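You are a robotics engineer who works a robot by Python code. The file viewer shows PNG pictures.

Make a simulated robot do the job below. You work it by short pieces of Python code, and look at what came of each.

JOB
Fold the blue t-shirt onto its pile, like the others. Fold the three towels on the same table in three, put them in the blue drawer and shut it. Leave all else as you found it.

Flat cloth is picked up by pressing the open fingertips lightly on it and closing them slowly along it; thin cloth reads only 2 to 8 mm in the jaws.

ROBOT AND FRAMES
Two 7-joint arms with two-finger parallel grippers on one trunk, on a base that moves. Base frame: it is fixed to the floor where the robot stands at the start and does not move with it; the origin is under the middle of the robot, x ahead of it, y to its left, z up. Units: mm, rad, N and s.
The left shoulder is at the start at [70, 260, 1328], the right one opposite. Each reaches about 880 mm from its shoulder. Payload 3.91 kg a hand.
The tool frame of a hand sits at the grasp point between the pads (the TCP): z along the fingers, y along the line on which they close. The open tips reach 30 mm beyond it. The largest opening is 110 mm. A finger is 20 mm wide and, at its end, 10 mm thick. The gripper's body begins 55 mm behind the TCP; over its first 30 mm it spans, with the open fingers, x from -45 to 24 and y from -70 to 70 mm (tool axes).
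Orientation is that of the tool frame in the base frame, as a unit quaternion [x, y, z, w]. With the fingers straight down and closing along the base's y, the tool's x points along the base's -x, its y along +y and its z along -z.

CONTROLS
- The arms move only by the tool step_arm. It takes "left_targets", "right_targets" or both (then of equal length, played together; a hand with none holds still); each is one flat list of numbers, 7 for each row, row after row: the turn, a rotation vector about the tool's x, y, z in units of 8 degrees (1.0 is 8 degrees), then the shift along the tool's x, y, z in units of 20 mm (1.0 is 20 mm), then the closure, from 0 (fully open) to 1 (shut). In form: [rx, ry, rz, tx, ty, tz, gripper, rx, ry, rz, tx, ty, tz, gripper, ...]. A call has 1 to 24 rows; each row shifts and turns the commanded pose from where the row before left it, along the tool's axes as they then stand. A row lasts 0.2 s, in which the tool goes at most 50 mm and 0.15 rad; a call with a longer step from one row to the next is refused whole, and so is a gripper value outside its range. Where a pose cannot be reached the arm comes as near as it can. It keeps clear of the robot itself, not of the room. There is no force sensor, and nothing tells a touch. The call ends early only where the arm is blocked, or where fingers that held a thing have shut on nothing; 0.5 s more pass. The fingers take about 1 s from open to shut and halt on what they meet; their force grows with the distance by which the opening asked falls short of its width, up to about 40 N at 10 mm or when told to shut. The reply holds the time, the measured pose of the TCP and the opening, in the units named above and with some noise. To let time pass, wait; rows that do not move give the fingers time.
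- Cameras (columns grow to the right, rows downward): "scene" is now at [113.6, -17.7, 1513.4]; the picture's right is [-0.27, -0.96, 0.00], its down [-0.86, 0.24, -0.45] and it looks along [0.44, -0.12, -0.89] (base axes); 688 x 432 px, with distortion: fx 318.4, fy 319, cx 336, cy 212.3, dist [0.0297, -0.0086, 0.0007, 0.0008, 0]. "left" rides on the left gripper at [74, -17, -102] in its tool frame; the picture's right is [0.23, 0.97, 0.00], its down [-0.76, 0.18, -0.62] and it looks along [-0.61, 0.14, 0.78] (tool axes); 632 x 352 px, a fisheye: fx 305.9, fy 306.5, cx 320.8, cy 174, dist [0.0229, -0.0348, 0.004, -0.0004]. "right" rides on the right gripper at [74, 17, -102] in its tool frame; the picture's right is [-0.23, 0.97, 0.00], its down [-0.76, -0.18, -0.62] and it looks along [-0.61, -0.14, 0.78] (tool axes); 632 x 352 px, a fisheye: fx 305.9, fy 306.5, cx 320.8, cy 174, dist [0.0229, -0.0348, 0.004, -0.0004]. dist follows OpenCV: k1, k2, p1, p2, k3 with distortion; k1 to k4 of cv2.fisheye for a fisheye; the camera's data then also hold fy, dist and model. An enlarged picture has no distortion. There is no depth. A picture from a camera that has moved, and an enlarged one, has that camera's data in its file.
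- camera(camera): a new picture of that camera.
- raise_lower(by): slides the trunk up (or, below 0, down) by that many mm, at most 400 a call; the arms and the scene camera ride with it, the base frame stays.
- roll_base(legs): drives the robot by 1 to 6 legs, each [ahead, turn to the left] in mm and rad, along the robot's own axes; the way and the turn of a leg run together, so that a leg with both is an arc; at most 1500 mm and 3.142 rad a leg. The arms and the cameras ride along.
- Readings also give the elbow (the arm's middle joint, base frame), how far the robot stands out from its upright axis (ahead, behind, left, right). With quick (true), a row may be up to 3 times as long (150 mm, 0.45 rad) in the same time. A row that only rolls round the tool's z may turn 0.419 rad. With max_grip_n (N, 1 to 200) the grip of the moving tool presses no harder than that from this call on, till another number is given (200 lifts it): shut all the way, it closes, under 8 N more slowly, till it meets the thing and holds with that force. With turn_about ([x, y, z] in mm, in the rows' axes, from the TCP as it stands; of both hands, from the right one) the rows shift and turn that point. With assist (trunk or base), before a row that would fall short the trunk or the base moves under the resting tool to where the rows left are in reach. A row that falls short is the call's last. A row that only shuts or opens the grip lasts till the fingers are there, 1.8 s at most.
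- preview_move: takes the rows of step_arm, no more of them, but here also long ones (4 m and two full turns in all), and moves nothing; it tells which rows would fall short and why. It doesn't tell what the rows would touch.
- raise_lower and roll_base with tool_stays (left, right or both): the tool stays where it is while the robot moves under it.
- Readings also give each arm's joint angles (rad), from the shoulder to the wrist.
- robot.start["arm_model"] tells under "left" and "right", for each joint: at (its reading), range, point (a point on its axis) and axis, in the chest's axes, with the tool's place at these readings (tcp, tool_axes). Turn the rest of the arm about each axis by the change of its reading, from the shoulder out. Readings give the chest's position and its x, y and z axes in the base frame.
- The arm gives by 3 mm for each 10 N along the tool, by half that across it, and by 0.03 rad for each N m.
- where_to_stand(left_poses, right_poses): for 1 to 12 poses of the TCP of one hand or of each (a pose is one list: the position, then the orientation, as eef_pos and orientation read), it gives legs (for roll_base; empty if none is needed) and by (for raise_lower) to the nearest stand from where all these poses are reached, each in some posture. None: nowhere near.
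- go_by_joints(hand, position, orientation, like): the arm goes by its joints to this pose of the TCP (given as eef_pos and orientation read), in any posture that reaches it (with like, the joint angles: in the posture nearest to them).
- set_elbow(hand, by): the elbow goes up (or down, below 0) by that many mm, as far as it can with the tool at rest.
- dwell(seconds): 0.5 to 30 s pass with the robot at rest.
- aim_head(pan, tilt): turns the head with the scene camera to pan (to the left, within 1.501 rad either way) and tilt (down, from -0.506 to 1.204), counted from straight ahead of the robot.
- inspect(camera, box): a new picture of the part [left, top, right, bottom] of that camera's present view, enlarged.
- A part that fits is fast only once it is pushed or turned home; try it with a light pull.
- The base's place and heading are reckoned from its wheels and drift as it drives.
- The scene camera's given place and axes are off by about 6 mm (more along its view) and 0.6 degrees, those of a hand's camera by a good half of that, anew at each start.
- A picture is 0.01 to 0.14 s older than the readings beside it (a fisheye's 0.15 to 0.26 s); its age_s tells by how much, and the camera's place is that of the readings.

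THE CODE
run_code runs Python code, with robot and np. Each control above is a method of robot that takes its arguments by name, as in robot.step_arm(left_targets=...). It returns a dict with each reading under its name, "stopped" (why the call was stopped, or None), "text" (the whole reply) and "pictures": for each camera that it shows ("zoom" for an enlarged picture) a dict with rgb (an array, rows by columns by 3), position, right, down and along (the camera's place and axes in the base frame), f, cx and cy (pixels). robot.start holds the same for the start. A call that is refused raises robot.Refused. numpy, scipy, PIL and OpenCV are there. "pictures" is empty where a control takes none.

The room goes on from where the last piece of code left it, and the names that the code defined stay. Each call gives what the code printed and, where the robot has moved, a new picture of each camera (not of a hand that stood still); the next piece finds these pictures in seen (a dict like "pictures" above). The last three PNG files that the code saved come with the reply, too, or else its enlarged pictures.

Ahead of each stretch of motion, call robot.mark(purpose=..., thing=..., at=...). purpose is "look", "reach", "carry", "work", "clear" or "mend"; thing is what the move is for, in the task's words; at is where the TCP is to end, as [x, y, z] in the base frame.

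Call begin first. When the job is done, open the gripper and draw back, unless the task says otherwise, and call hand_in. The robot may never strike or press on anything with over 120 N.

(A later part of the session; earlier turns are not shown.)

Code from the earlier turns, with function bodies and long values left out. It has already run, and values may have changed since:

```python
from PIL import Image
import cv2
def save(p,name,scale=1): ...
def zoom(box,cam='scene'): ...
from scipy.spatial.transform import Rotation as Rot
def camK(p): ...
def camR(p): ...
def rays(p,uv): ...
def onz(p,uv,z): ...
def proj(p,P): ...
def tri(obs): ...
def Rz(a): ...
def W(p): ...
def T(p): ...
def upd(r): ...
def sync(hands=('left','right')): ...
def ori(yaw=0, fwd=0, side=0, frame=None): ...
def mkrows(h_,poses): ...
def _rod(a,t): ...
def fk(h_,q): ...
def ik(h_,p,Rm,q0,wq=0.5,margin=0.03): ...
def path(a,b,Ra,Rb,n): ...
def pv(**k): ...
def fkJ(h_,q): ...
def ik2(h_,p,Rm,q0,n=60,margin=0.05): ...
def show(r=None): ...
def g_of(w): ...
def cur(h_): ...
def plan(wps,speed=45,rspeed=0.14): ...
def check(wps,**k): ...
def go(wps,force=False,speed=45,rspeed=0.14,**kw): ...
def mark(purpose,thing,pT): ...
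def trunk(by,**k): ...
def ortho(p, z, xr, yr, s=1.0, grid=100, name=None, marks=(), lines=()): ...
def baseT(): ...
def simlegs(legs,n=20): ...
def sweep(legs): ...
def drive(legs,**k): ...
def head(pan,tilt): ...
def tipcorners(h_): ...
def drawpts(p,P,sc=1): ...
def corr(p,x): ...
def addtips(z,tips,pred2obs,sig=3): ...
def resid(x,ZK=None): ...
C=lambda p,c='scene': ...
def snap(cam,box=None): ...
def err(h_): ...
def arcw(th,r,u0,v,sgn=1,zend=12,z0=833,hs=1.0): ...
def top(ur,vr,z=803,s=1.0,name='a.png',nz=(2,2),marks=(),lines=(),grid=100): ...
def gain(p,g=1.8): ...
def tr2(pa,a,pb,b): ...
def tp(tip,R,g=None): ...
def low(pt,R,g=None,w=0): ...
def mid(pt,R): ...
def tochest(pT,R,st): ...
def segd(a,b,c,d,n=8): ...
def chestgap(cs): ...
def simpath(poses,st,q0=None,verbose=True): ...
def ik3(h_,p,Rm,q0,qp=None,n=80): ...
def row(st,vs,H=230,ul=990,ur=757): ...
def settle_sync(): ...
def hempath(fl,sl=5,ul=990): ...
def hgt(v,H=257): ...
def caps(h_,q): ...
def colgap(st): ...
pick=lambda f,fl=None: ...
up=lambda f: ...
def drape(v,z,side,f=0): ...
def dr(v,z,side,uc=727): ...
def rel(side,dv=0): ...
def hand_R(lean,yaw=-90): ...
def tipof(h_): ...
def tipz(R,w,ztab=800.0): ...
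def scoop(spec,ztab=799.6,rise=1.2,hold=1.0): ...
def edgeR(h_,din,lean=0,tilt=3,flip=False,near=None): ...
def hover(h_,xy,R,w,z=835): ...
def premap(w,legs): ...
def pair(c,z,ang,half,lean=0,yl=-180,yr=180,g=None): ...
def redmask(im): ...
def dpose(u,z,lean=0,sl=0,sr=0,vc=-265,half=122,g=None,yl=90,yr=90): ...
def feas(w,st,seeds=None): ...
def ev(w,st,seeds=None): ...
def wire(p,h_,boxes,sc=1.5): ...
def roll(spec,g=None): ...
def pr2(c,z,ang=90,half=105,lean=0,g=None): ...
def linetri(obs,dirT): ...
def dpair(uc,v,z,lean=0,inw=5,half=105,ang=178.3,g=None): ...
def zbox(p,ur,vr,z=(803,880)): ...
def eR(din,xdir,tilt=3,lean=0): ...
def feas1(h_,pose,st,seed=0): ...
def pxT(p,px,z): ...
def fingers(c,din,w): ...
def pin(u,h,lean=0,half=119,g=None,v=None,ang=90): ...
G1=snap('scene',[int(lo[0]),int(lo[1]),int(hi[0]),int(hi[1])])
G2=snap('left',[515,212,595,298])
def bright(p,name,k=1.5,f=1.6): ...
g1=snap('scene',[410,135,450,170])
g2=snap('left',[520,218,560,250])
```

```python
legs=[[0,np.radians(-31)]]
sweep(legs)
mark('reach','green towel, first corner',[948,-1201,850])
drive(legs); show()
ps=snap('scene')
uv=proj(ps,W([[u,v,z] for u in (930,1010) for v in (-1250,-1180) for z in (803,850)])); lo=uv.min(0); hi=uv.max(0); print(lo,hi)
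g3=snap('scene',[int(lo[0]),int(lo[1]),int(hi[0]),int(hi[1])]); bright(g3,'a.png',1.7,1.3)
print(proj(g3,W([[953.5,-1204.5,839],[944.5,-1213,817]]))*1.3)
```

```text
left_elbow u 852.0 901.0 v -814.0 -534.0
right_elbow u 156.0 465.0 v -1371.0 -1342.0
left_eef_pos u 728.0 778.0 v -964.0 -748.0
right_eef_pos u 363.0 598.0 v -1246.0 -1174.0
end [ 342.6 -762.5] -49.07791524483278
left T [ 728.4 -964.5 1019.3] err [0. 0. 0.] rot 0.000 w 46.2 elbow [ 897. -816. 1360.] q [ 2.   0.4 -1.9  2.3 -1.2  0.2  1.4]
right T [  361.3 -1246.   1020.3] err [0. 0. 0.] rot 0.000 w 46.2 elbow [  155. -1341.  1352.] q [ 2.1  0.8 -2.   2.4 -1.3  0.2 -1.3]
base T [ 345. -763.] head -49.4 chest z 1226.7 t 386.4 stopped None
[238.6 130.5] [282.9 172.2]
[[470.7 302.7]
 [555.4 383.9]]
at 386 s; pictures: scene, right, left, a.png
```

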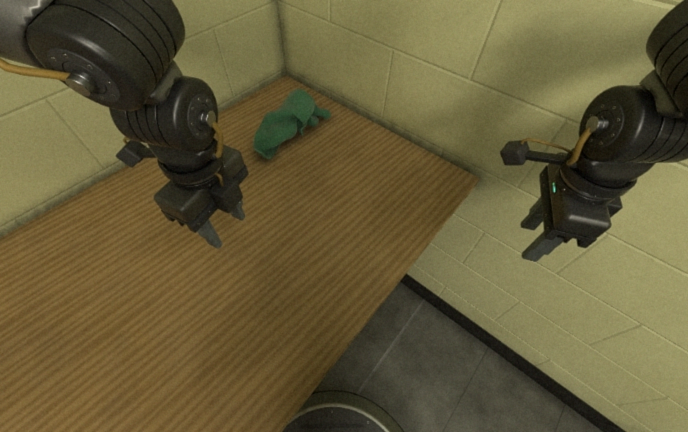

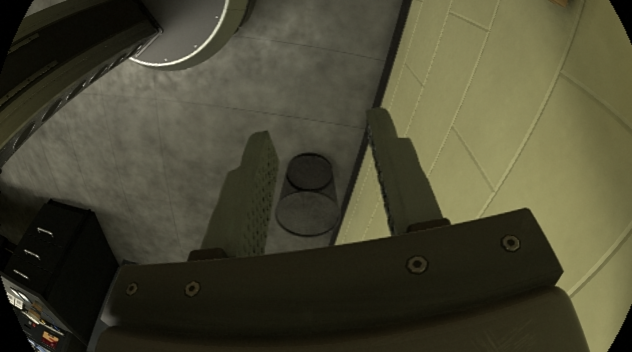

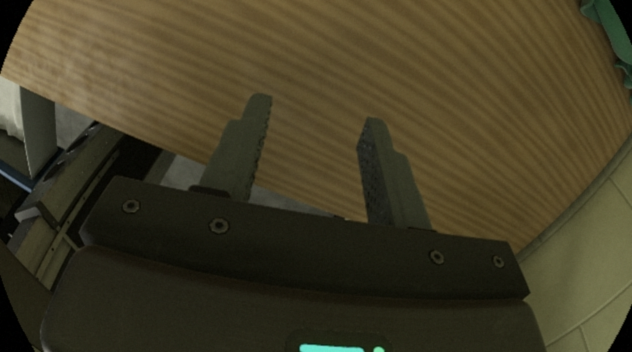

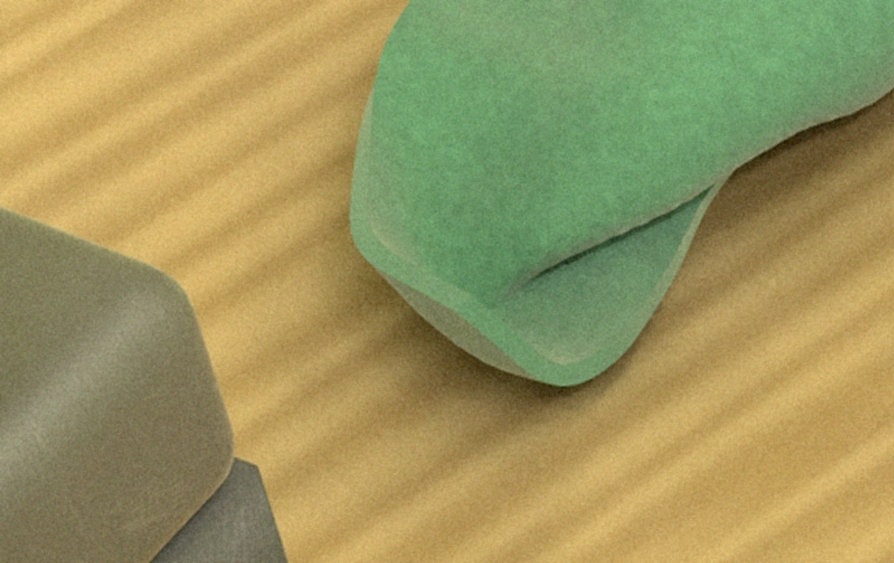

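```python
RG=ori(180,22,-18); dG=T(RG.apply([0,0,1])); tipG=np.array([963,-1211,818.])
w=[dict(left=tp([860,-1110,940],ori(185,12,-10),g_of(34))),dict(left=tp(tipG-65*dG,RG,g_of(30)))]
print(check(w+[dict(left=tp(tipG,RG,g_of(30)))]))
go(w); show()
pl=snap('left')
def tipcorners(tip,R,w):
    out=[]
    for s in (1,-1):
        out.append([W(tip)+R.apply([a,s*(w/2+b),0]) for a,b in ((10,0),(-10,0),(-10,10),(10,10),(10,0))])
    return out
def overlay(p,polys,name,k=1.4,f=1.5,pts=()):
    im=np.clip((p['rgb']/255.)**0.8*k*255,0,255).astype(np.uint8); im=cv2.resize(im,None,fx=f,fy=f,interpolation=cv2.INTER_CUBIC)
    for L in polys: cv2.polylines(im,[np.round(proj(p,np.array(L))*f).astype(np.int32)],False,(255,0,255),1)
    for P in pts: cv2.drawMarker(im,tuple(int(x) for x in proj(p,W([P]))[0]*f),(255,255,0),cv2.MARKER_CROSS,12,1)
    Image.fromarray(im).save(name)
z1=snap('left',[220,0,440,180])
overlay(z1,tipcorners(tipG,RG,30),'a.png',pts=[[953.5,-1204.5,839],[944.5,-1213,817]])
```

```text
(10, 'every row is in reach')
left T [  928.6 -1183.2   901.8] err [ 0.6 -0.8  0.3] rot 0.003 w 29.2 elbow [ 866. -899. 1248.] q [ 1.7  0.2 -2.2  1.3 -0.9 -0.2  0.4]
right T [  360.7 -1246.3  1020.1] err [-0.6 -0.3 -0.2] rot 0.000 w 46.2 elbow [  155. -1341.  1352.] q [ 2.1  0.8 -2.   2.4 -1.3  0.2 -1.3]
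base T [ 345. -763.] head -49.4 chest z 1226.7 t 389.4 stopped None
at 389 s; pictures: scene, left, a.png
```

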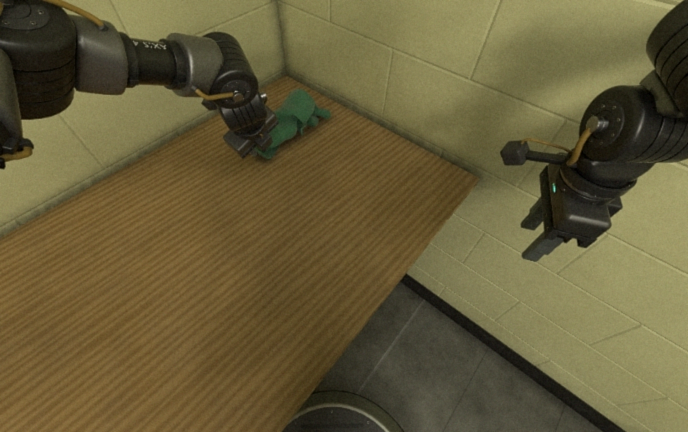

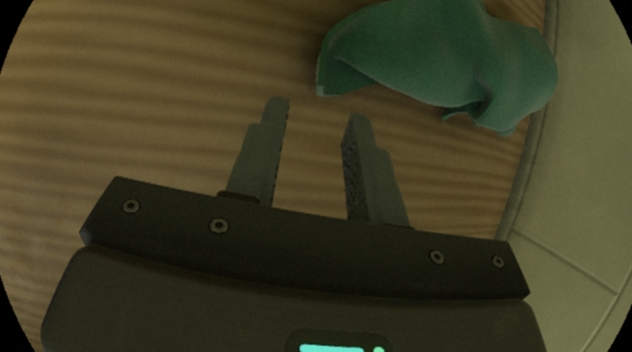

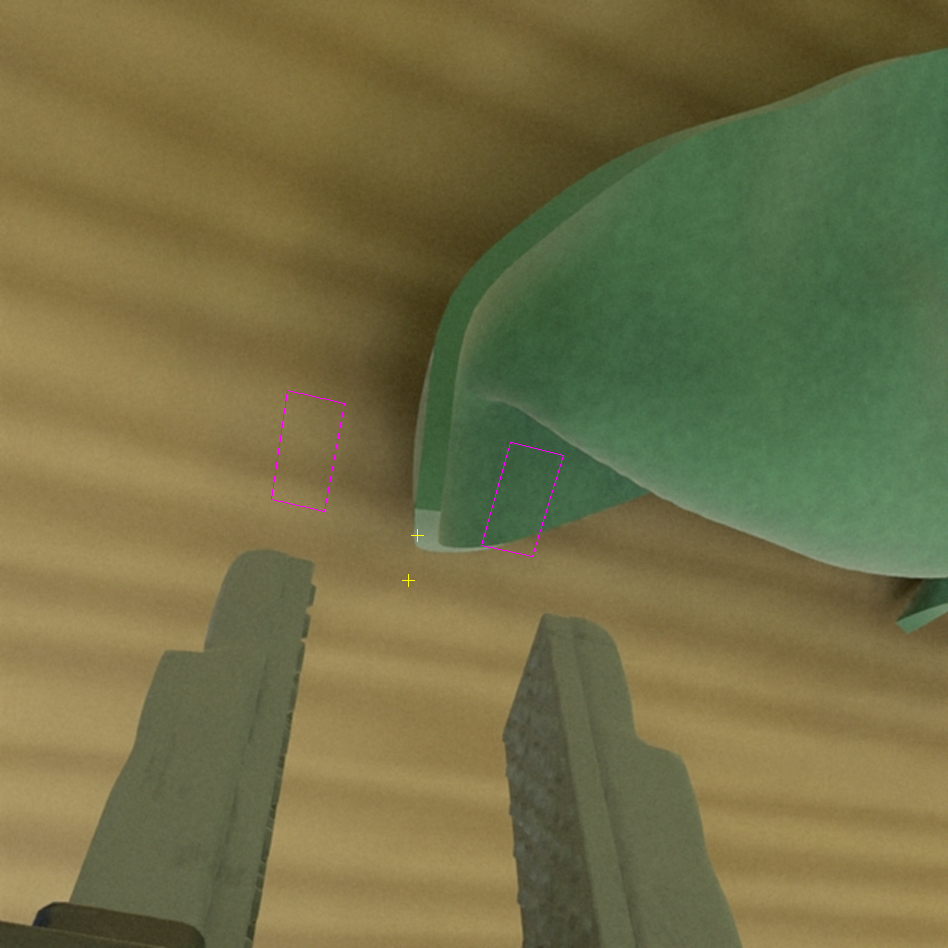

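```python
cG,e_=tr2(g3,np.array((482,303))/1.3,z1,np.array((428,511))/1.5); print(cG,e_)
tipG=cG+np.array([9.5,-6.5,-21]); tipG[2]=max(tipG[2],816); print(tipG)
assert np.linalg.norm(tipG-[966,-1212,818])<8
go([dict(left=tp(tipG-25*dG,RG,g_of(28))),dict(left=tp(tipG,RG,g_of(28)),v=15),dict(left=tp(tipG,RG,1)),dict(left=(None,),n=1)])
show()
mark('carry','green towel',[940,-1170,900])
go([dict(left=tp(tipG+[-10,25,45],RG,1))],speed=30); show()
```

```text
[  957.5 -1209.    832.7] [2.3 2.3]
[  967.  -1215.5   816. ]
left T [  956.3 -1207.1   842.9] err [ 0.4 -0.6  0.5] rot 0.004 w 2.7 elbow [ 846. -917. 1182.] q [ 1.5  0.1 -2.1  0.9 -0.8 -0.2  0.2]
right T [  360.5 -1246.3  1020.1] err [-0.7 -0.3 -0.2] rot 0.000 w 46.2 elbow [  155. -1341.  1352.] q [ 2.1  0.8 -2.   2.4 -1.3  0.2 -1.3]
base T [ 345. -763.] head -49.4 chest z 1226.2 t 391.2 stopped None
left T [  945.7 -1182.6   888.3] err [-0.2 -1.1  0.9] rot 0.004 w 2.7 elbow [ 875. -891. 1222.] q [ 1.6  0.2 -2.1  1.2 -0.9 -0.3  0.3]
right T [  360.6 -1246.5  1019.9] err [-0.6 -0.5 -0.4] rot 0.002 w 46.2 elbow [  155. -1341.  1352.] q [ 2.1  0.8 -2.   2.4 -1.3  0.2 -1.3]
base T [ 345. -763.] head -49.4 chest z 1226.2 t 392.1 stopped None
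at 392 s; pictures: scene, left
```

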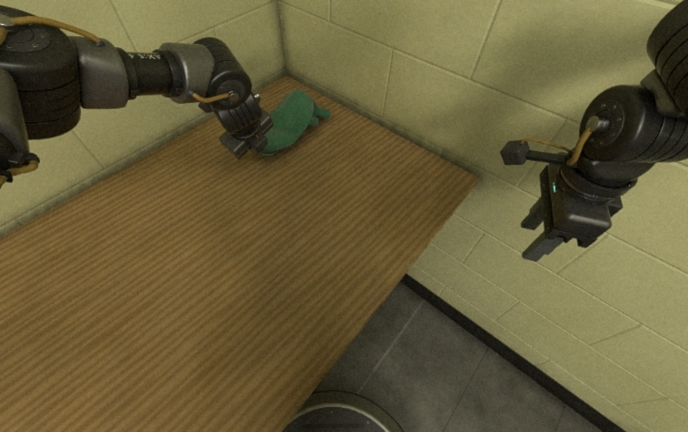

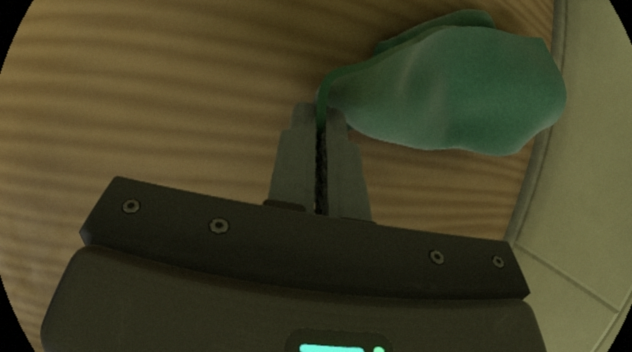

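```python
mark('carry','green towel',[850,-1090,1090])
w=[dict(left=tp([905,-1140,960],ori(175,16,-15),1)),dict(left=tp([850,-1090,1070],ori(170,10,-12),1))]
print(check(w))
go(w,speed=40); show()
ps=snap('scene')
g4=snap('scene',[200,50,400,220]); bright(g4,'a.png',1.5,1.3)
```

```text
(6, 'every row is in reach')
left T [  844.1 -1084.2  1099.7] err [-0.7 -0.4  0.8] rot 0.005 w 2.7 elbow [ 879. -811. 1402.] q [ 2.1  0.4 -2.   1.8 -1.2  0.2  0.5]
right T [  360.7 -1246.1  1020.1] err [-0.6 -0.1 -0.2] rot 0.000 w 46.2 elbow [  155. -1341.  1352.] q [ 2.1  0.8 -2.   2.4 -1.3  0.2 -1.3]
base T [ 345. -763.] head -49.4 chest z 1226.2 t 394.5 stopped None
at 396 s; pictures: scene, left, a.png
```

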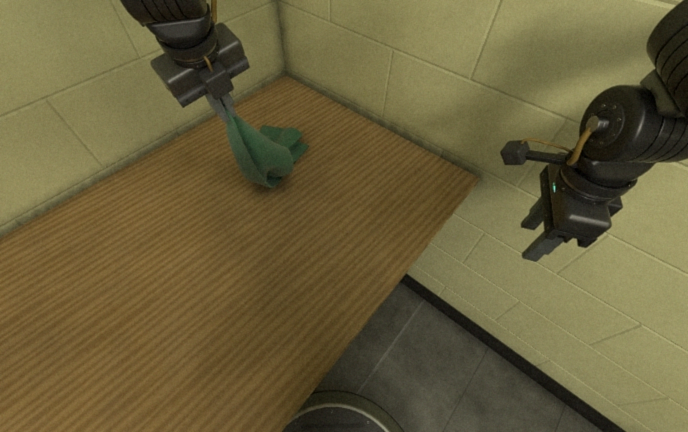

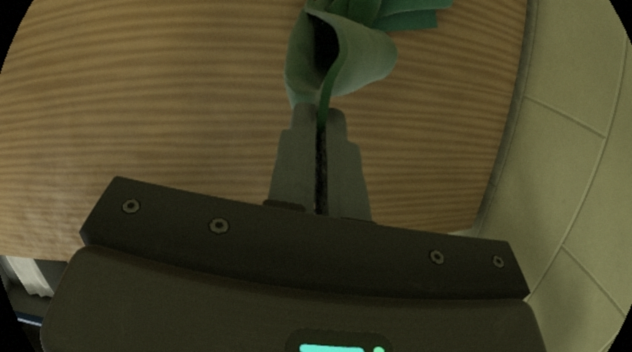

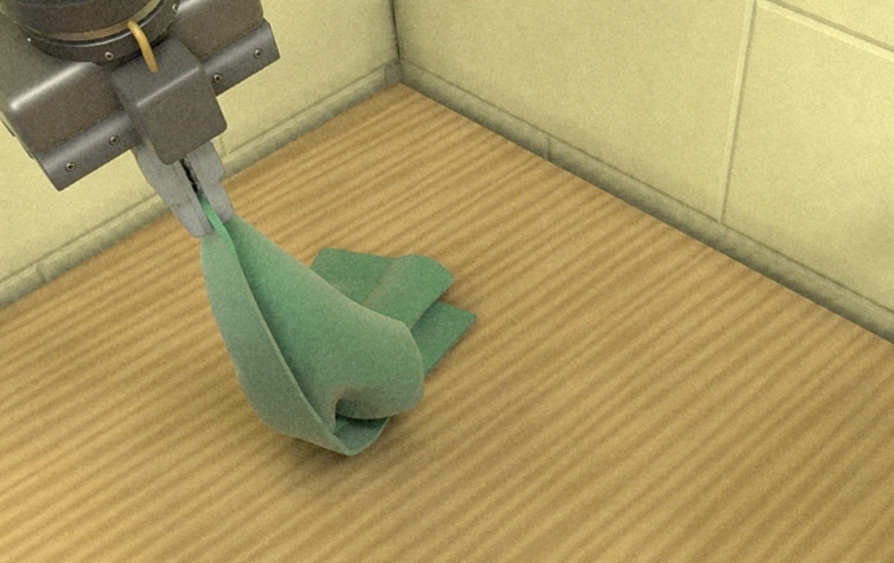

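```python
mark('carry','green towel',[835,-715,930])
w=[dict(left=tp([780,-1080,985],ori(150,5,-8),1)),dict(left=tp([715,-1075,905],ori(130,0,-5),1))]
print(check(w))
go(w,speed=40); show()
legs=[[0,np.radians(47)]]
sweep(legs)
drive(legs); show()
top((560,1150),(-1400,-560),803,1.4,grid=50)
```

```text
(6, 'every row is in reach')
left T [  714.9 -1073.    935.2] err [-0.1 -0.6  0.3] rot 0.001 w 2.7 elbow [ 859. -896. 1304.] q [ 1.8  0.2 -2.   1.9 -1.1  0.   0.1]
right T [  360.8 -1246.2  1020.2] err [-0.5 -0.1 -0.1] rot 0.003 w 46.2 elbow [  155. -1341.  1352.] q [ 2.1  0.8 -2.   2.4 -1.3  0.2 -1.3]
base T [ 345. -763.] head -49.4 chest z 1226.4 t 397.6 stopped None
left_elbow u 793.0 876.0 v -875.0 -479.0
right_elbow u 178.0 638.0 v -1372.0 -1297.0
left_eef_pos u 727.0 827.0 v -1058.0 -704.0
right_eef_pos u 381.0 709.0 v -1245.0 -1081.0
end [ 345.3 -763.5] -2.4187066384888336
left T [ 825.1 -709.4  935.1] err [0. 0. 0.] rot 0.000 w 2.7 elbow [ 797. -483. 1304.] q [ 1.8  0.2 -2.   1.9 -1.1  0.   0.1]
right T [  704.8 -1084.6  1019.7] err [0. 0. 0.] rot 0.000 w 46.2 elbow [  631. -1298.  1352.] q [ 2.1  0.8 -2.   2.4 -1.3  0.2 -1.3]
base T [ 344. -762.] head -3.0 chest z 1226.4 t 400.3 stopped None
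at 401 s; pictures: scene, right, left, a.png
```

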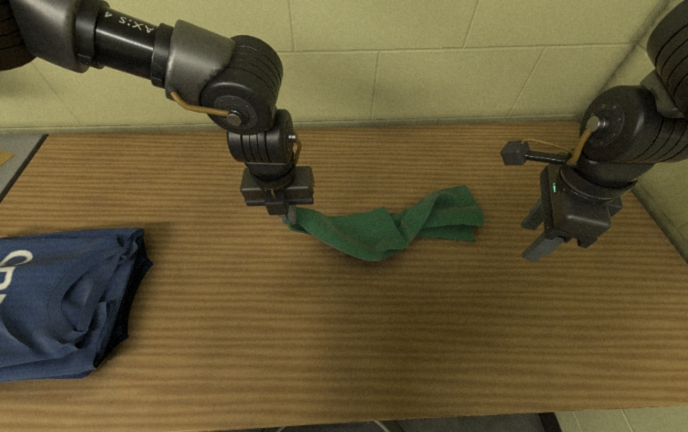

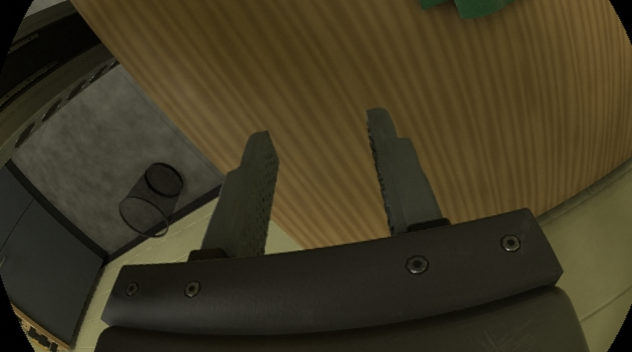

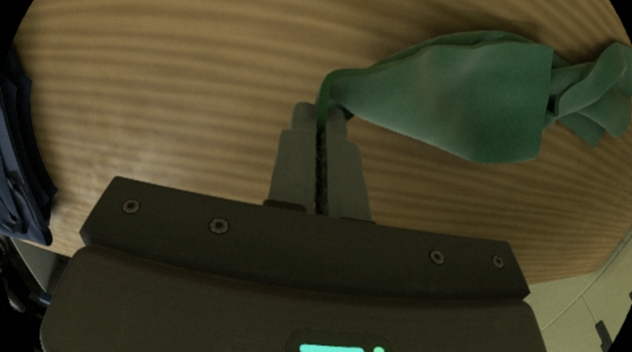

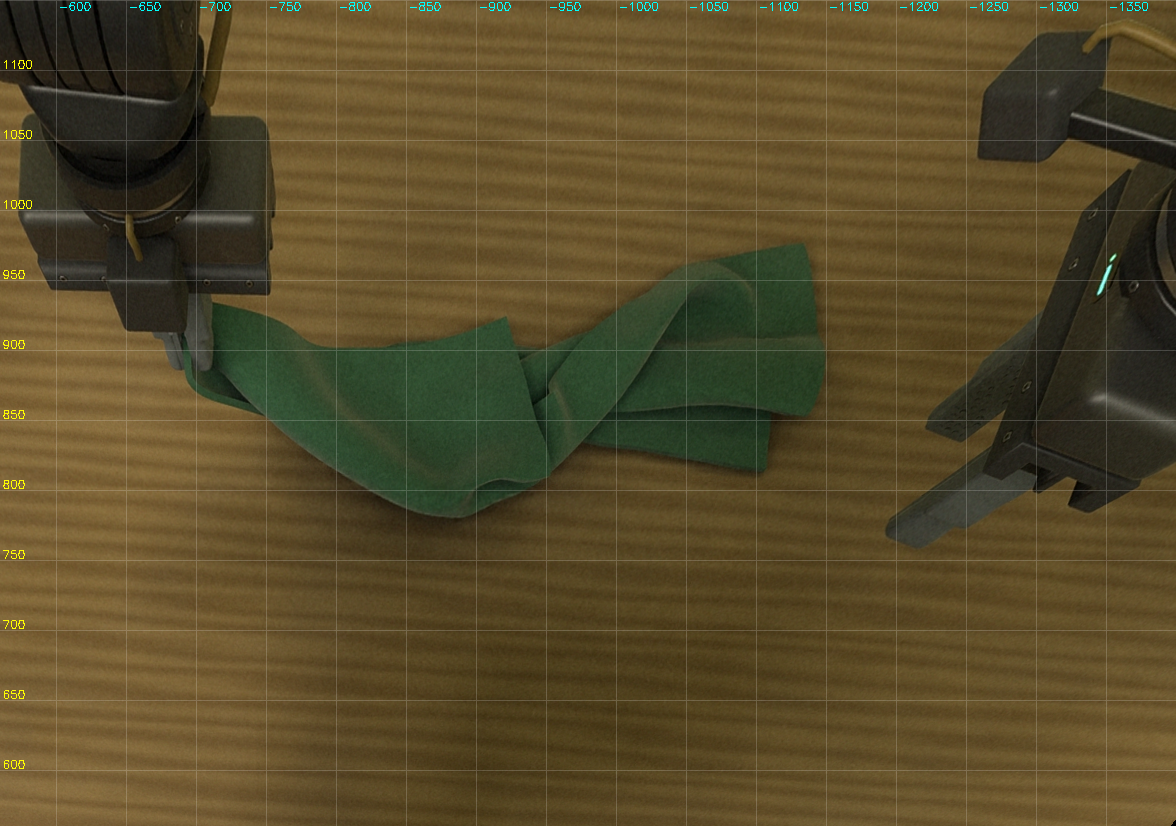

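```python
s1=snap('scene',[335,190,425,265]); bright(s1,'a.png',1.7,1.5)
l1=snap('left',[440,10,600,170]); bright(l1,'b.png',1.6,1.5)
```

```text
at 401 s; pictures: a.png, b.png
```

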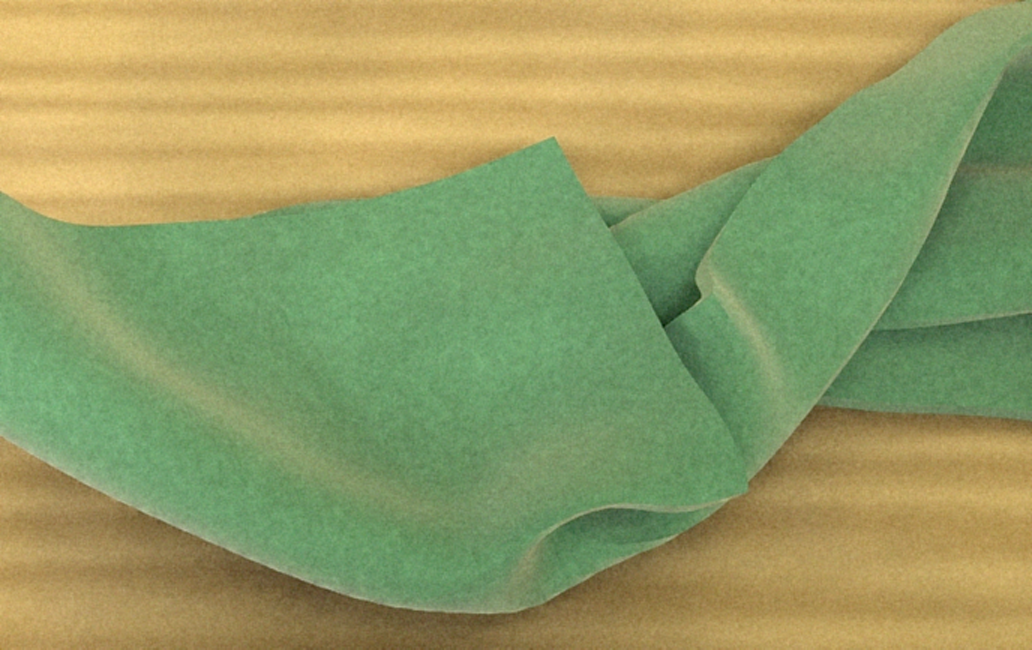

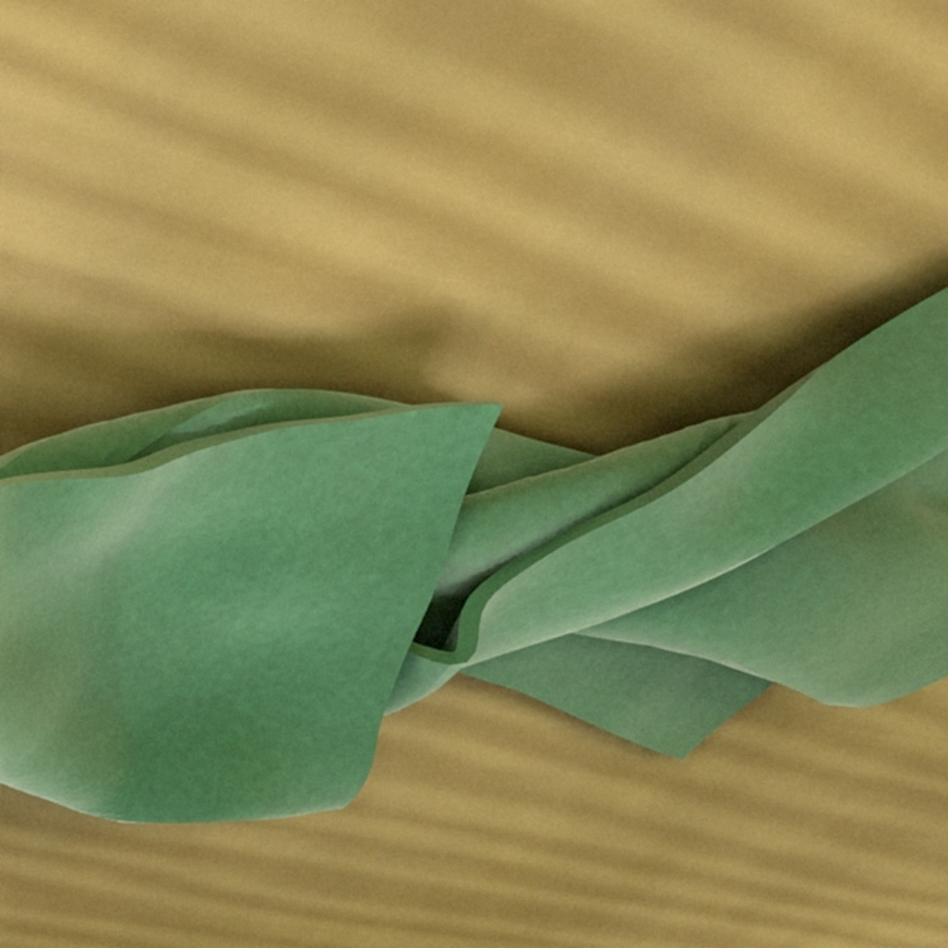

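```python
print('corner',tr2(s1,np.array((554,138))/1.5,l1,np.array((499,405))/1.5))
print('long end',tr2(s1,np.array((747,490))/1.5,l1,np.array((347,806))/1.5))
print('kink',tr2(s1,np.array((703,297))/1.5,l1,np.array((462,662))/1.5))
# edges: intersect scene-edge rays with the left camera's edge curve
def edge3(pa,pts,pb,poly):
    poly=np.array(poly,float); dense=np.concatenate([np.linspace(a,b,60) for a,b in zip(poly[:-1],poly[1:])]); out=[]
    for a in pts:
        zs=np.arange(800,900,.5); P=np.array([onz(pa,np.array([a],float),z)[0] for z in zs]); uv=proj(pb,P)
        d=np.linalg.norm(uv[:,None]-dense[None],axis=2).min(1); i=d.argmin(); out.append((T(P[i]).round(1),round(d[i],1)))
    return out
for r in edge3(s1,np.array([(554,138),(500,158),(420,187),(340,202),(230,220),(100,226)])/1.5,l1,np.array([(499,405),(420,408),(340,420),(250,440),(180,460),(110,474),(0,482)])/1.5): print('short',r)
for r in edge3(s1,np.array([(580,183),(610,230),(665,327),(720,415)])/1.5,l1,np.array([(499,405),(465,495),(413,640),(385,715),(365,785)])/1.5): print('long',r)
for r in edge3(s1,np.array([(600,198),(655,200)])/1.5,l1,np.array([(250,390),(380,400),(495,428),(600,455)])/1.5): print('under',r)
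print(tipof('left'))
```

```text
corner (array([ 903.6, -914.7,  830.2]), array([0.6, 0.9]))
long end (array([ 792.7, -943.5,  838.3]), array([5.8, 5.6]))
kink (array([ 844. , -941.1,  842.7]), array([2.4, 3. ]))
short (array([ 903.5, -914.6,  830. ]), np.float64(0.3))
short (array([ 900.4, -900.2,  826.5]), np.float64(0.3))
short (array([ 893.5, -878.3,  825. ]), np.float64(0.4))
short (array([ 886.8, -856.1,  829.5]), np.float64(0.6))
short (array([ 877. , -826.4,  838. ]), np.float64(0.6))
short (array([ 870.9, -793. ,  847. ]), np.float64(0.3))
long (array([ 886.4, -918.3,  833. ]), np.float64(0.3))
long (array([ 870.5, -923.2,  834. ]), np.float64(0.4))
long (array([ 837.3, -930.5,  839. ]), np.float64(0.5))
long (array([ 808.4, -937.7,  844. ]), np.float64(0.2))
under (array([ 900. , -929.7,  806.5]), np.float64(0.3))
under (array([ 899.8, -945. ,  804.5]), np.float64(0.7))
[ 827.  -711.2  905.2]
at 401 s; pictures: none, as the robot has not moved
```

```python
for r in edge3(s1,np.array([(615,226),(660,203),(710,181),(760,161)])/1.5,l1,np.array([(400,515),(465,495),(600,455),(680,428),(750,413),(800,400)])/1.5): print('pleat',r)
cG2=np.array([903.5,-914.7,830]); esG=np.array([-0.27,0.963]); dinG=np.array([-0.963,-0.27])
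for tl in (25,30,35,40):
    R=eR(dinG,(0,1),tl,0)
    print(tl,[feas1('right',tp([*(cG2[:2]+13*esG+15*dinG),818],R),(344,-762,-3,cz),seed=-2)[0] for cz in (1227,1190)],feas1('right',tp([*(cG2[:2]+13*esG+15*dinG),818],R),(344,-762,-3,1227),seed=-2))
```

```text
pleat (array([ 881. , -928.4,  820.5]), np.float64(0.1))
pleat (array([ 887.6, -941.5,  820.5]), np.float64(0.9))
pleat (array([ 894.2, -956.2,  820. ]), np.float64(0.2))
pleat (array([ 900.9, -971.2,  818.5]), np.float64(0.4))
25 [5, 1] (5, 22, array([ 1.5, -0.3, -2.5,  0.6, -1.4,  0.9, -2.7]))
30 [36, 27] (36, 20, array([ 1.5, -0.3, -2.5,  0.6, -1.4,  1. , -2.8]))
35 [62, 51] (62, 21, array([ 1.5, -0.3, -2.5,  0.6, -1.4,  1.1, -2.7]))
40 [87, 72] (87, 21, array([ 1.5, -0.3, -2.5,  0.7, -1.4,  1.1, -2.7]))
at 401 s; pictures: none, as the robot has not moved
```

```python
for a in (0,20,30,40,50):
    d=np.cos(np.radians(a))*esG+np.sin(np.radians(a))*dinG
    for tl in (28,35):
        R=eR(d,(1,0.5),tl,0)
        print(a,tl,feas1('right',tp([*(cG2[:2]+18*esG+15*dinG),825],R),(344,-762,-3,1227),seed=-1))
```

```text
0 28 (0, 86, array([ 1.4,  0.4, -1.8,  1.4, -0.9,  0.3, -0.9]))
0 35 (0, 88, array([ 1.4,  0.5, -1.8,  1.3, -0.9,  0.4, -1. ]))
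20 28 (0, 73, array([ 1.5,  0.3, -1.9,  1.1, -1.1,  0.5, -1.3]))
20 35 (0, 72, array([ 1.4,  0.3, -1.9,  1. , -1.1,  0.7, -1.4]))
30 28 (0, 65, array([ 1.5,  0.2, -2. ,  1. , -1.2,  0.6, -1.6]))
30 35 (0, 60, array([ 1.5,  0.1, -2.1,  0.8, -1.2,  0.9, -1.7]))
40 28 (0, 56, array([ 1.5,  0.1, -2.1,  0.9, -1.2,  0.7, -1.8]))
40 35 (0, 47, array([ 1.5, -0. , -2.3,  0.7, -1.1,  1.1, -1.8]))
50 28 (0, 45, array([ 1.5, -0. , -2.2,  0.7, -1.3,  0.9, -2. ]))
50 35 (5, 39, array([ 1.5, -0.1, -2.5,  0.7, -1.1,  1.2, -1.9]))
at 401 s; pictures: none, as the robot has not moved
```

```python
a=35; dD=np.cos(np.radians(a))*esG+np.sin(np.radians(a))*dinG; dD3=np.r_[dD,0]
RG2=eR(dD,(1,0.5),33,0); zD=T(RG2.apply([0,0,1]))
M=np.r_[cG2[:2]+19*esG+16*dinG,825]
mark('reach','green towel, second corner',M-30*zD)
w=[dict(right=tp([850,-1010,935],eR((-0.85,0.5),(1,0.5),14,0),g_of(38))),dict(right=tp(M-10*dD3-45*zD,RG2,g_of(34)))]
print(check(w+[dict(right=tp(M-10*dD3,RG2,g_of(34))),dict(right=tp(M,RG2,g_of(34)))]))
go(w); show()
z2=snap('right',[200,0,440,200])
overlay(z2,tipcorners(M,RG2,34),'a.png',pts=[cG2,M,[881,-928.4,820.5]])
```

```text
(9, 'every row is in reach')
left T [ 825.3 -708.8  934.9] err [ 0.2  0.6 -0.2] rot 0.003 w 2.7 elbow [ 797. -483. 1304.] q [ 1.8  0.2 -2.   1.9 -1.1  0.   0.1]
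right T [ 923.5 -931.9  887.7] err [ 1.2  1.  -0.2] rot 0.004 w 35.0 elbow [  777. -1040.  1206.] q [ 1.6  0.  -2.4  0.7 -1.1  1.1 -1.7]
base T [ 344. -762.] head -3.1 chest z 1225.9 t 403.3 stopped None
at 403 s; pictures: scene, right, a.png
```

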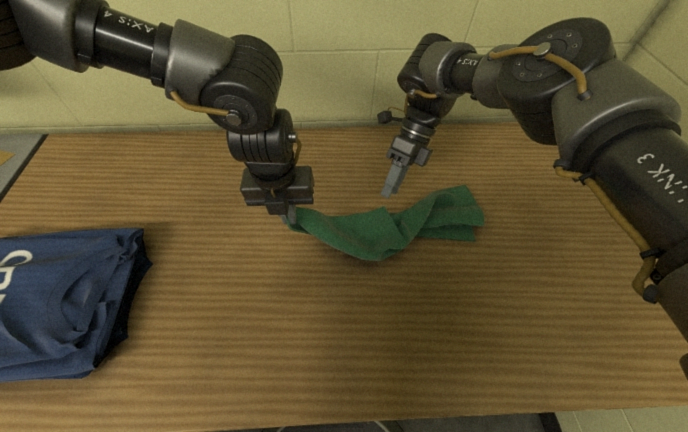

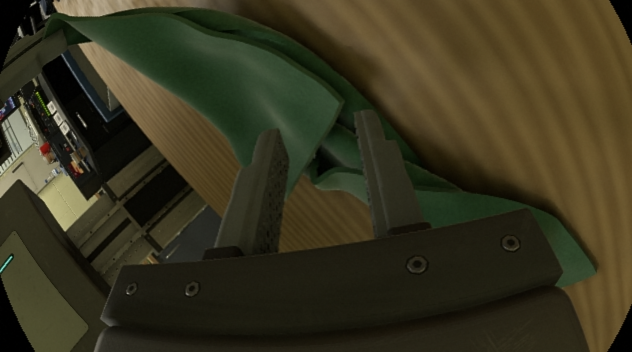

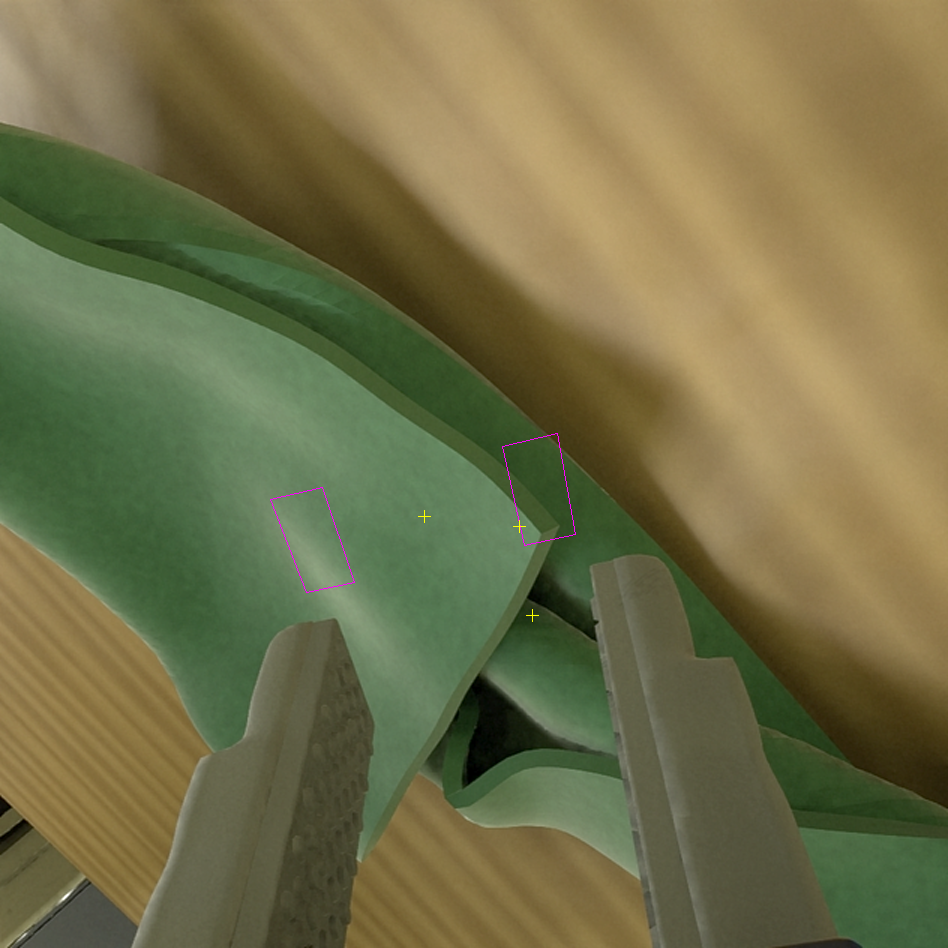

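```python
c1,e1=tr2(s1,np.array((554,138))/1.5,z2,np.array((541,536))/1.5); c2,e2=tr2(l1,np.array((499,405))/1.5,z2,np.array((541,536))/1.5); print(c1,e1,c2,e2)
# nearest point on the right camera's ray to the former estimate
o=np.array(z2['position']); d=rays(z2,np.array([(541,536)])/1.5)[0]; d/=np.linalg.norm(d); cN=T(o+d*((W((cG2+c1+c2)/3)-o)@d)); print(cN)
M=np.r_[cN[:2]+18*esG+16*dinG,cN[2]-5]; print(M)
assert 820<M[2]<828
go([dict(right=tp(M-11*dD3-22*zD,RG2,g_of(34))),dict(right=tp(M-11*dD3,RG2,g_of(34)),v=15),dict(right=tp(M,RG2,g_of(34)),v=12)]); show()
z3=snap('right',[220,20,420,200]); bright(z3,'a.png',1.4,1.3)
```

```text
[ 904.6 -916.7  828.5] [4.2 6.8] [ 903.6 -918.2  827.5] [0.9 1.4]
[ 904.1 -918.4  828.5]
[ 883.8 -905.4  823.5]
left T [ 825.3 -708.8  934.9] err [ 0.2  0.6 -0.2] rot 0.003 w 2.7 elbow [ 797. -483. 1304.] q [ 1.8  0.2 -2.   1.9 -1.1  0.   0.1]
right T [ 897.3 -915.   848.5] err [ 0.8  0.7 -0.1] rot 0.004 w 35.0 elbow [  774. -1058.  1184.] q [ 1.5  0.1 -2.2  0.9 -1.1  0.9 -1.7]
base T [ 344. -762.] head -3.1 chest z 1225.9 t 405.0 stopped None
at 405 s; pictures: scene, right, a.png
```

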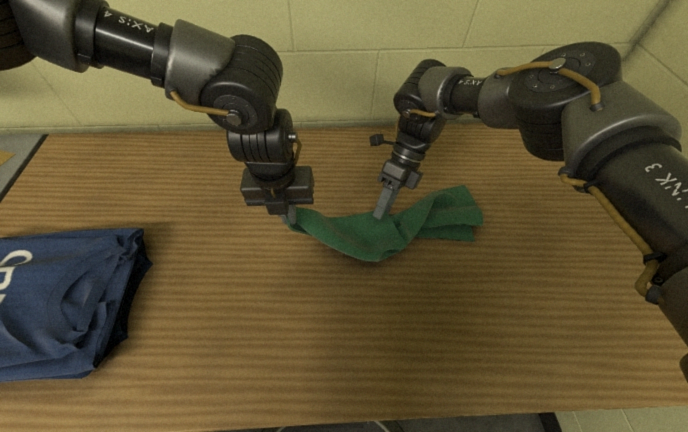

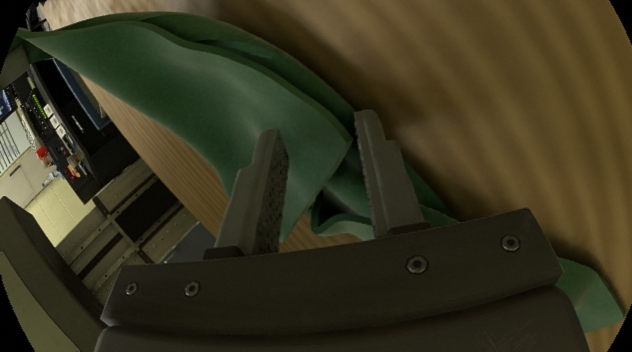

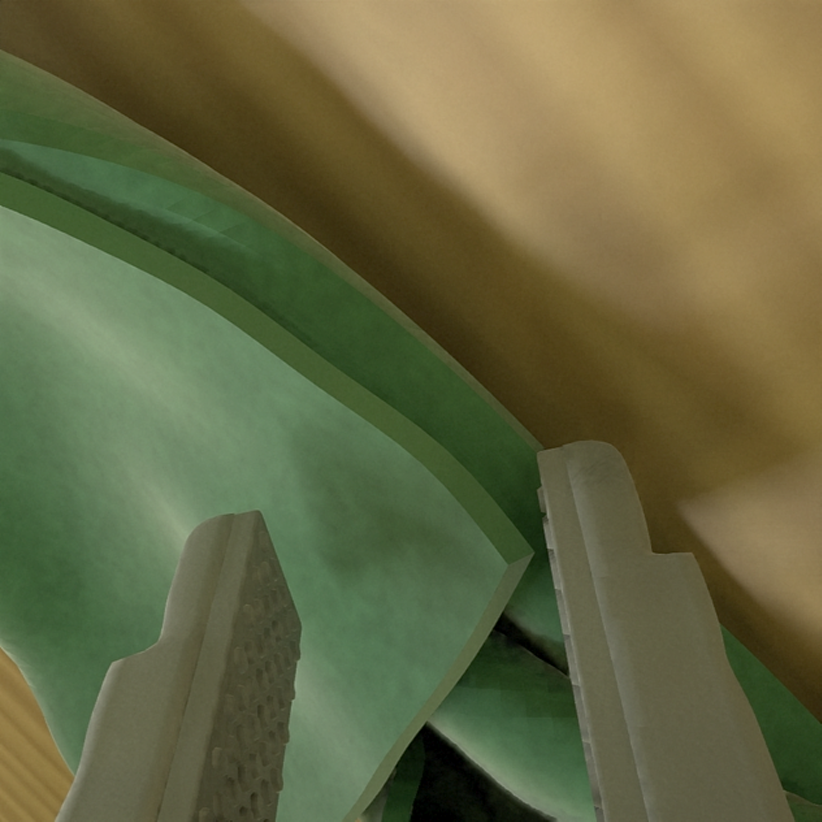

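```python
go([dict(right=tp(M+2*dD3,RG2,g_of(14)),n=4),dict(right=tp(M+3*dD3,RG2,1)),dict(right=(None,),n=1)]); show()
mark('carry','green towel',[900,-915,900])
go([dict(right=tp(M+[6,-4,50],RG2,1))],speed=30); show()
z3=snap('right',[220,20,420,200]); bright(z3,'a.png',1.4,1.3)
```

```text
left T [ 825.3 -708.8  935. ] err [ 0.2  0.6 -0.1] rot 0.003 w 2.7 elbow [ 797. -483. 1304.] q [ 1.8  0.2 -2.   1.9 -1.1  0.   0.1]
right T [ 894.6 -912.9  848.6] err [ 0.4  0.9 -0. ] rot 0.004 w 3.4 elbow [  774. -1061.  1184.] q [ 1.5  0.1 -2.2  0.9 -1.1  0.9 -1.7]
base T [ 344. -762.] head -3.1 chest z 1225.9 t 412.2 stopped None
left T [ 825.4 -708.9  934.8] err [ 0.3  0.5 -0.3] rot 0.003 w 2.7 elbow [ 797. -483. 1304.] q [ 1.8  0.2 -2.   1.9 -1.1  0.   0.1]
right T [ 902.7 -919.4  898.9] err [0.2 0.4 0.3] rot 0.004 w 3.4 elbow [  775. -1070.  1221.] q [ 1.6  0.1 -2.2  0.9 -1.1  0.9 -1.6]
base T [ 344. -762.] head -3.1 chest z 1225.9 t 413.2 stopped None
at 414 s; pictures: scene, right, a.png
```

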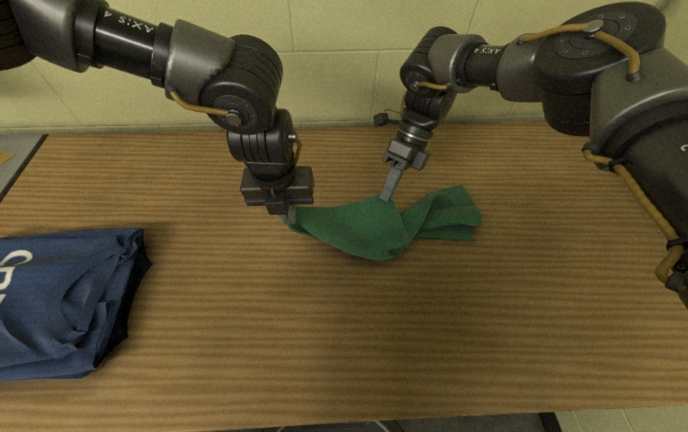

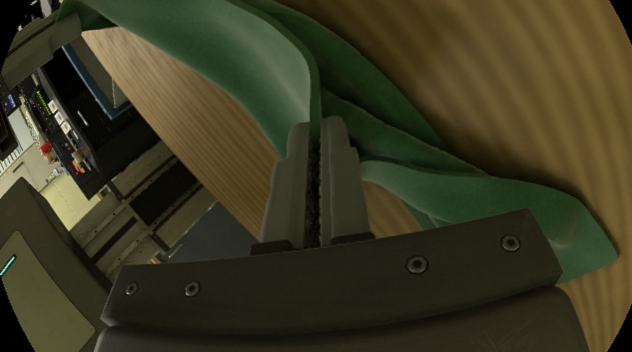

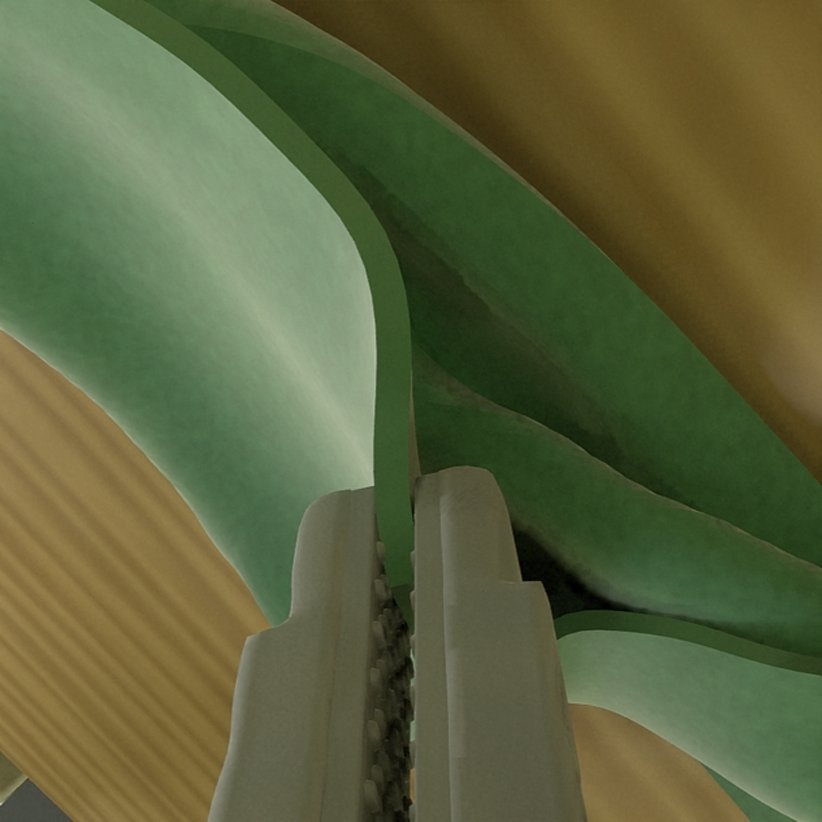

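```python
VC=-785
def pin2(u,h,lean=0,half=122,g=None,v=None,ang=90,inw=(22,28)):
    w=pin(u,h,lean,half,g,v,ang); out={}
    for h_,a in zip(('left','right'),inw):
        p,R,_=w[h_]; tip=p+30*T(R.apply([0,0,1])); out[h_]=tp(tip,R*Rot.from_rotvec([0,np.radians(a),0]),g)
    return out
mark('carry','green towel',[1030,VC,1300])
w=[pin2(895,200,4,114,v=-805,ang=99,inw=(12,25)),pin2(965,350,20,120,v=-792,ang=93),pin2(1035,478,36,122)]
rest=[pin2(1010,436,36),pin2(960,402,30),pin2(820,268,16),pin2(668,116,-10),pin2(598,92,-20)]
print(check(w)); print(check(w+rest))
go(w,speed=40); show()
p=snap('scene',[200,0,440,200]); bright(p,'a.png',1.5,1.3)
```

```text
(18, 'every row is in reach')
(34, 'every row is in reach')
left T [1019.2 -651.6 1303.8] err [0.5 0.1 0.3] rot 0.005 w 2.7 elbow [ 693. -393. 1473.] q [ 2.4  0.4 -2.1  1.5 -0.8  0.3 -2. ]
right T [1020.3 -920.6 1302.6] err [0.8 0.5 0.2] rot 0.005 w 3.4 elbow [  681. -1171.  1435.] q [ 2.2  0.4 -1.9  1.3 -0.9  0.4 -2.2]
base T [ 344. -762.] head -3.1 chest z 1226.8 t 417.8 stopped None
at 419 s; pictures: scene, right, left, a.png
```

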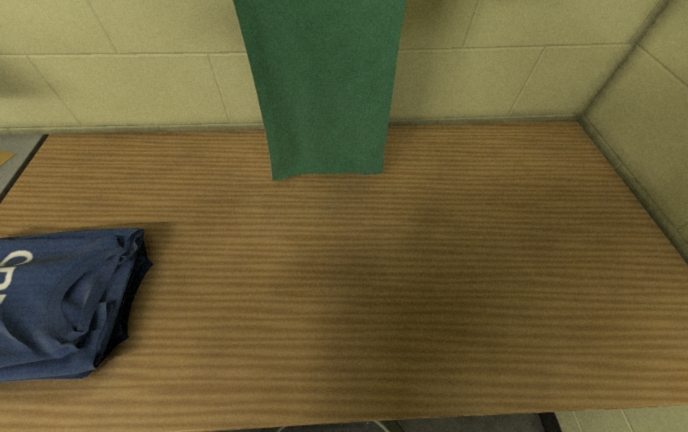

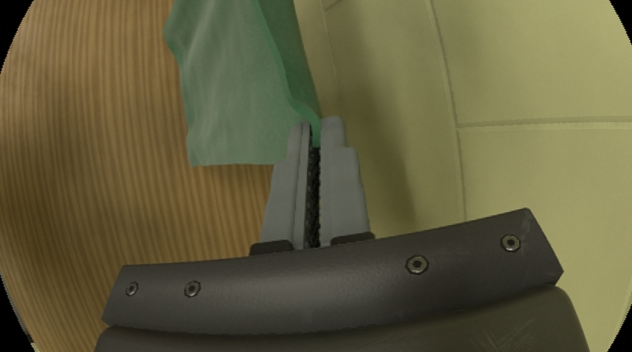

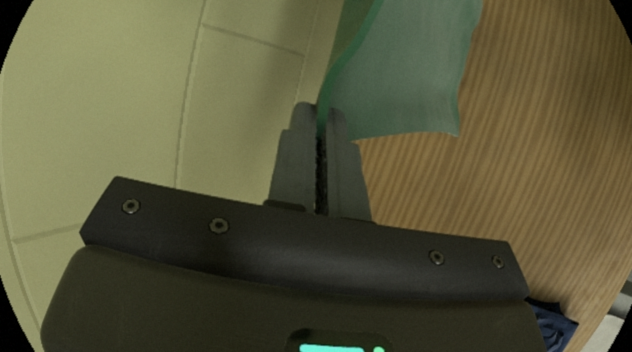

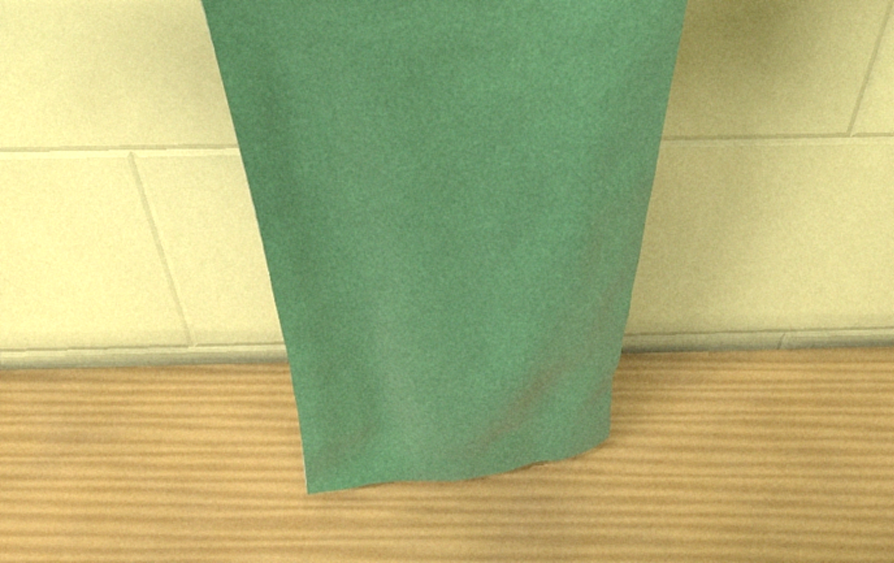

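```python
def greenmask(p):
    a=p['rgb'].astype(float); return ((a[...,1]>a[...,0]*1.18)&(a[...,1]>a[...,2]*1.05)).astype(np.uint8)
s2=snap('scene'); l2=snap('left'); r2=snap('right')
Image.fromarray(np.vstack([np.pad(s2['rgb'][:220,28:660],((0,0),(0,0),(0,0))),l2['rgb'][:200],r2['rgb'][:200]])).save('a.png')
print(tr2(s2,(273,181),l2,(459,136)),tr2(s2,(383,174),r2,(188,166)))
```

```text
(array([ 999.3, -657.4,  825.4]), array([0., 0.])) (array([1001.5, -927.3,  830. ]), array([0.1, 0.1]))
at 423 s; pictures: a.png
```

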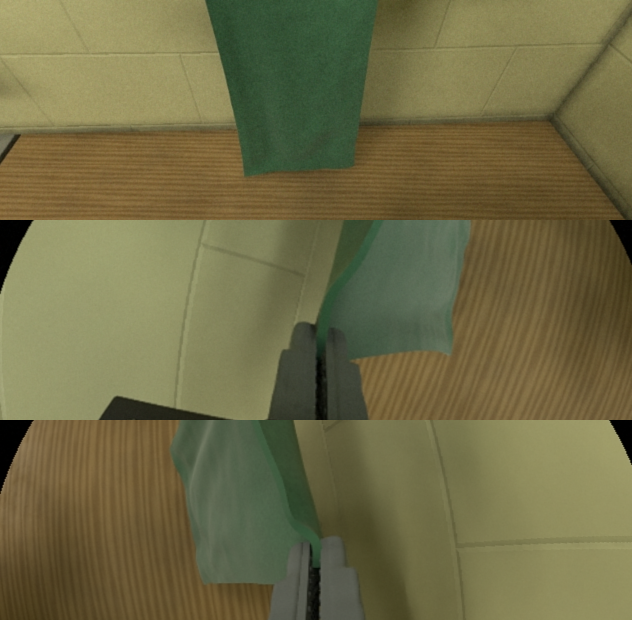

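```python
mark('work','green towel',[600,VC,925])
rest=[pin2(1022,452,36),pin2(972,420,31),pin2(820,270,16),pin2(668,116,-10),pin2(596,92,-20)]
print(check(rest))
go(rest,speed=36); show()
top((560,1120),(-1000,-560),803,1.8,grid=50)
```

```text
(15, 'every row is in reach')
left T [ 604.5 -651.3  921.8] err [-1.   0.5  0.7] rot 0.003 w 2.7 elbow [ 775. -361. 1261.] q [ 1.7  0.5 -2.2  2.5 -0.6 -0.1 -1.3]
right T [ 605.3 -920.6  920.5] err [0.2 0.5 0.6] rot 0.006 w 3.4 elbow [  692. -1266.  1224.] q [ 1.6  0.7 -2.1  2.4 -0.7 -0.  -1.5]
base T [ 344. -762.] head -3.1 chest z 1226.4 t 426.6 stopped None
at 427 s; pictures: scene, right, left, a.png
```

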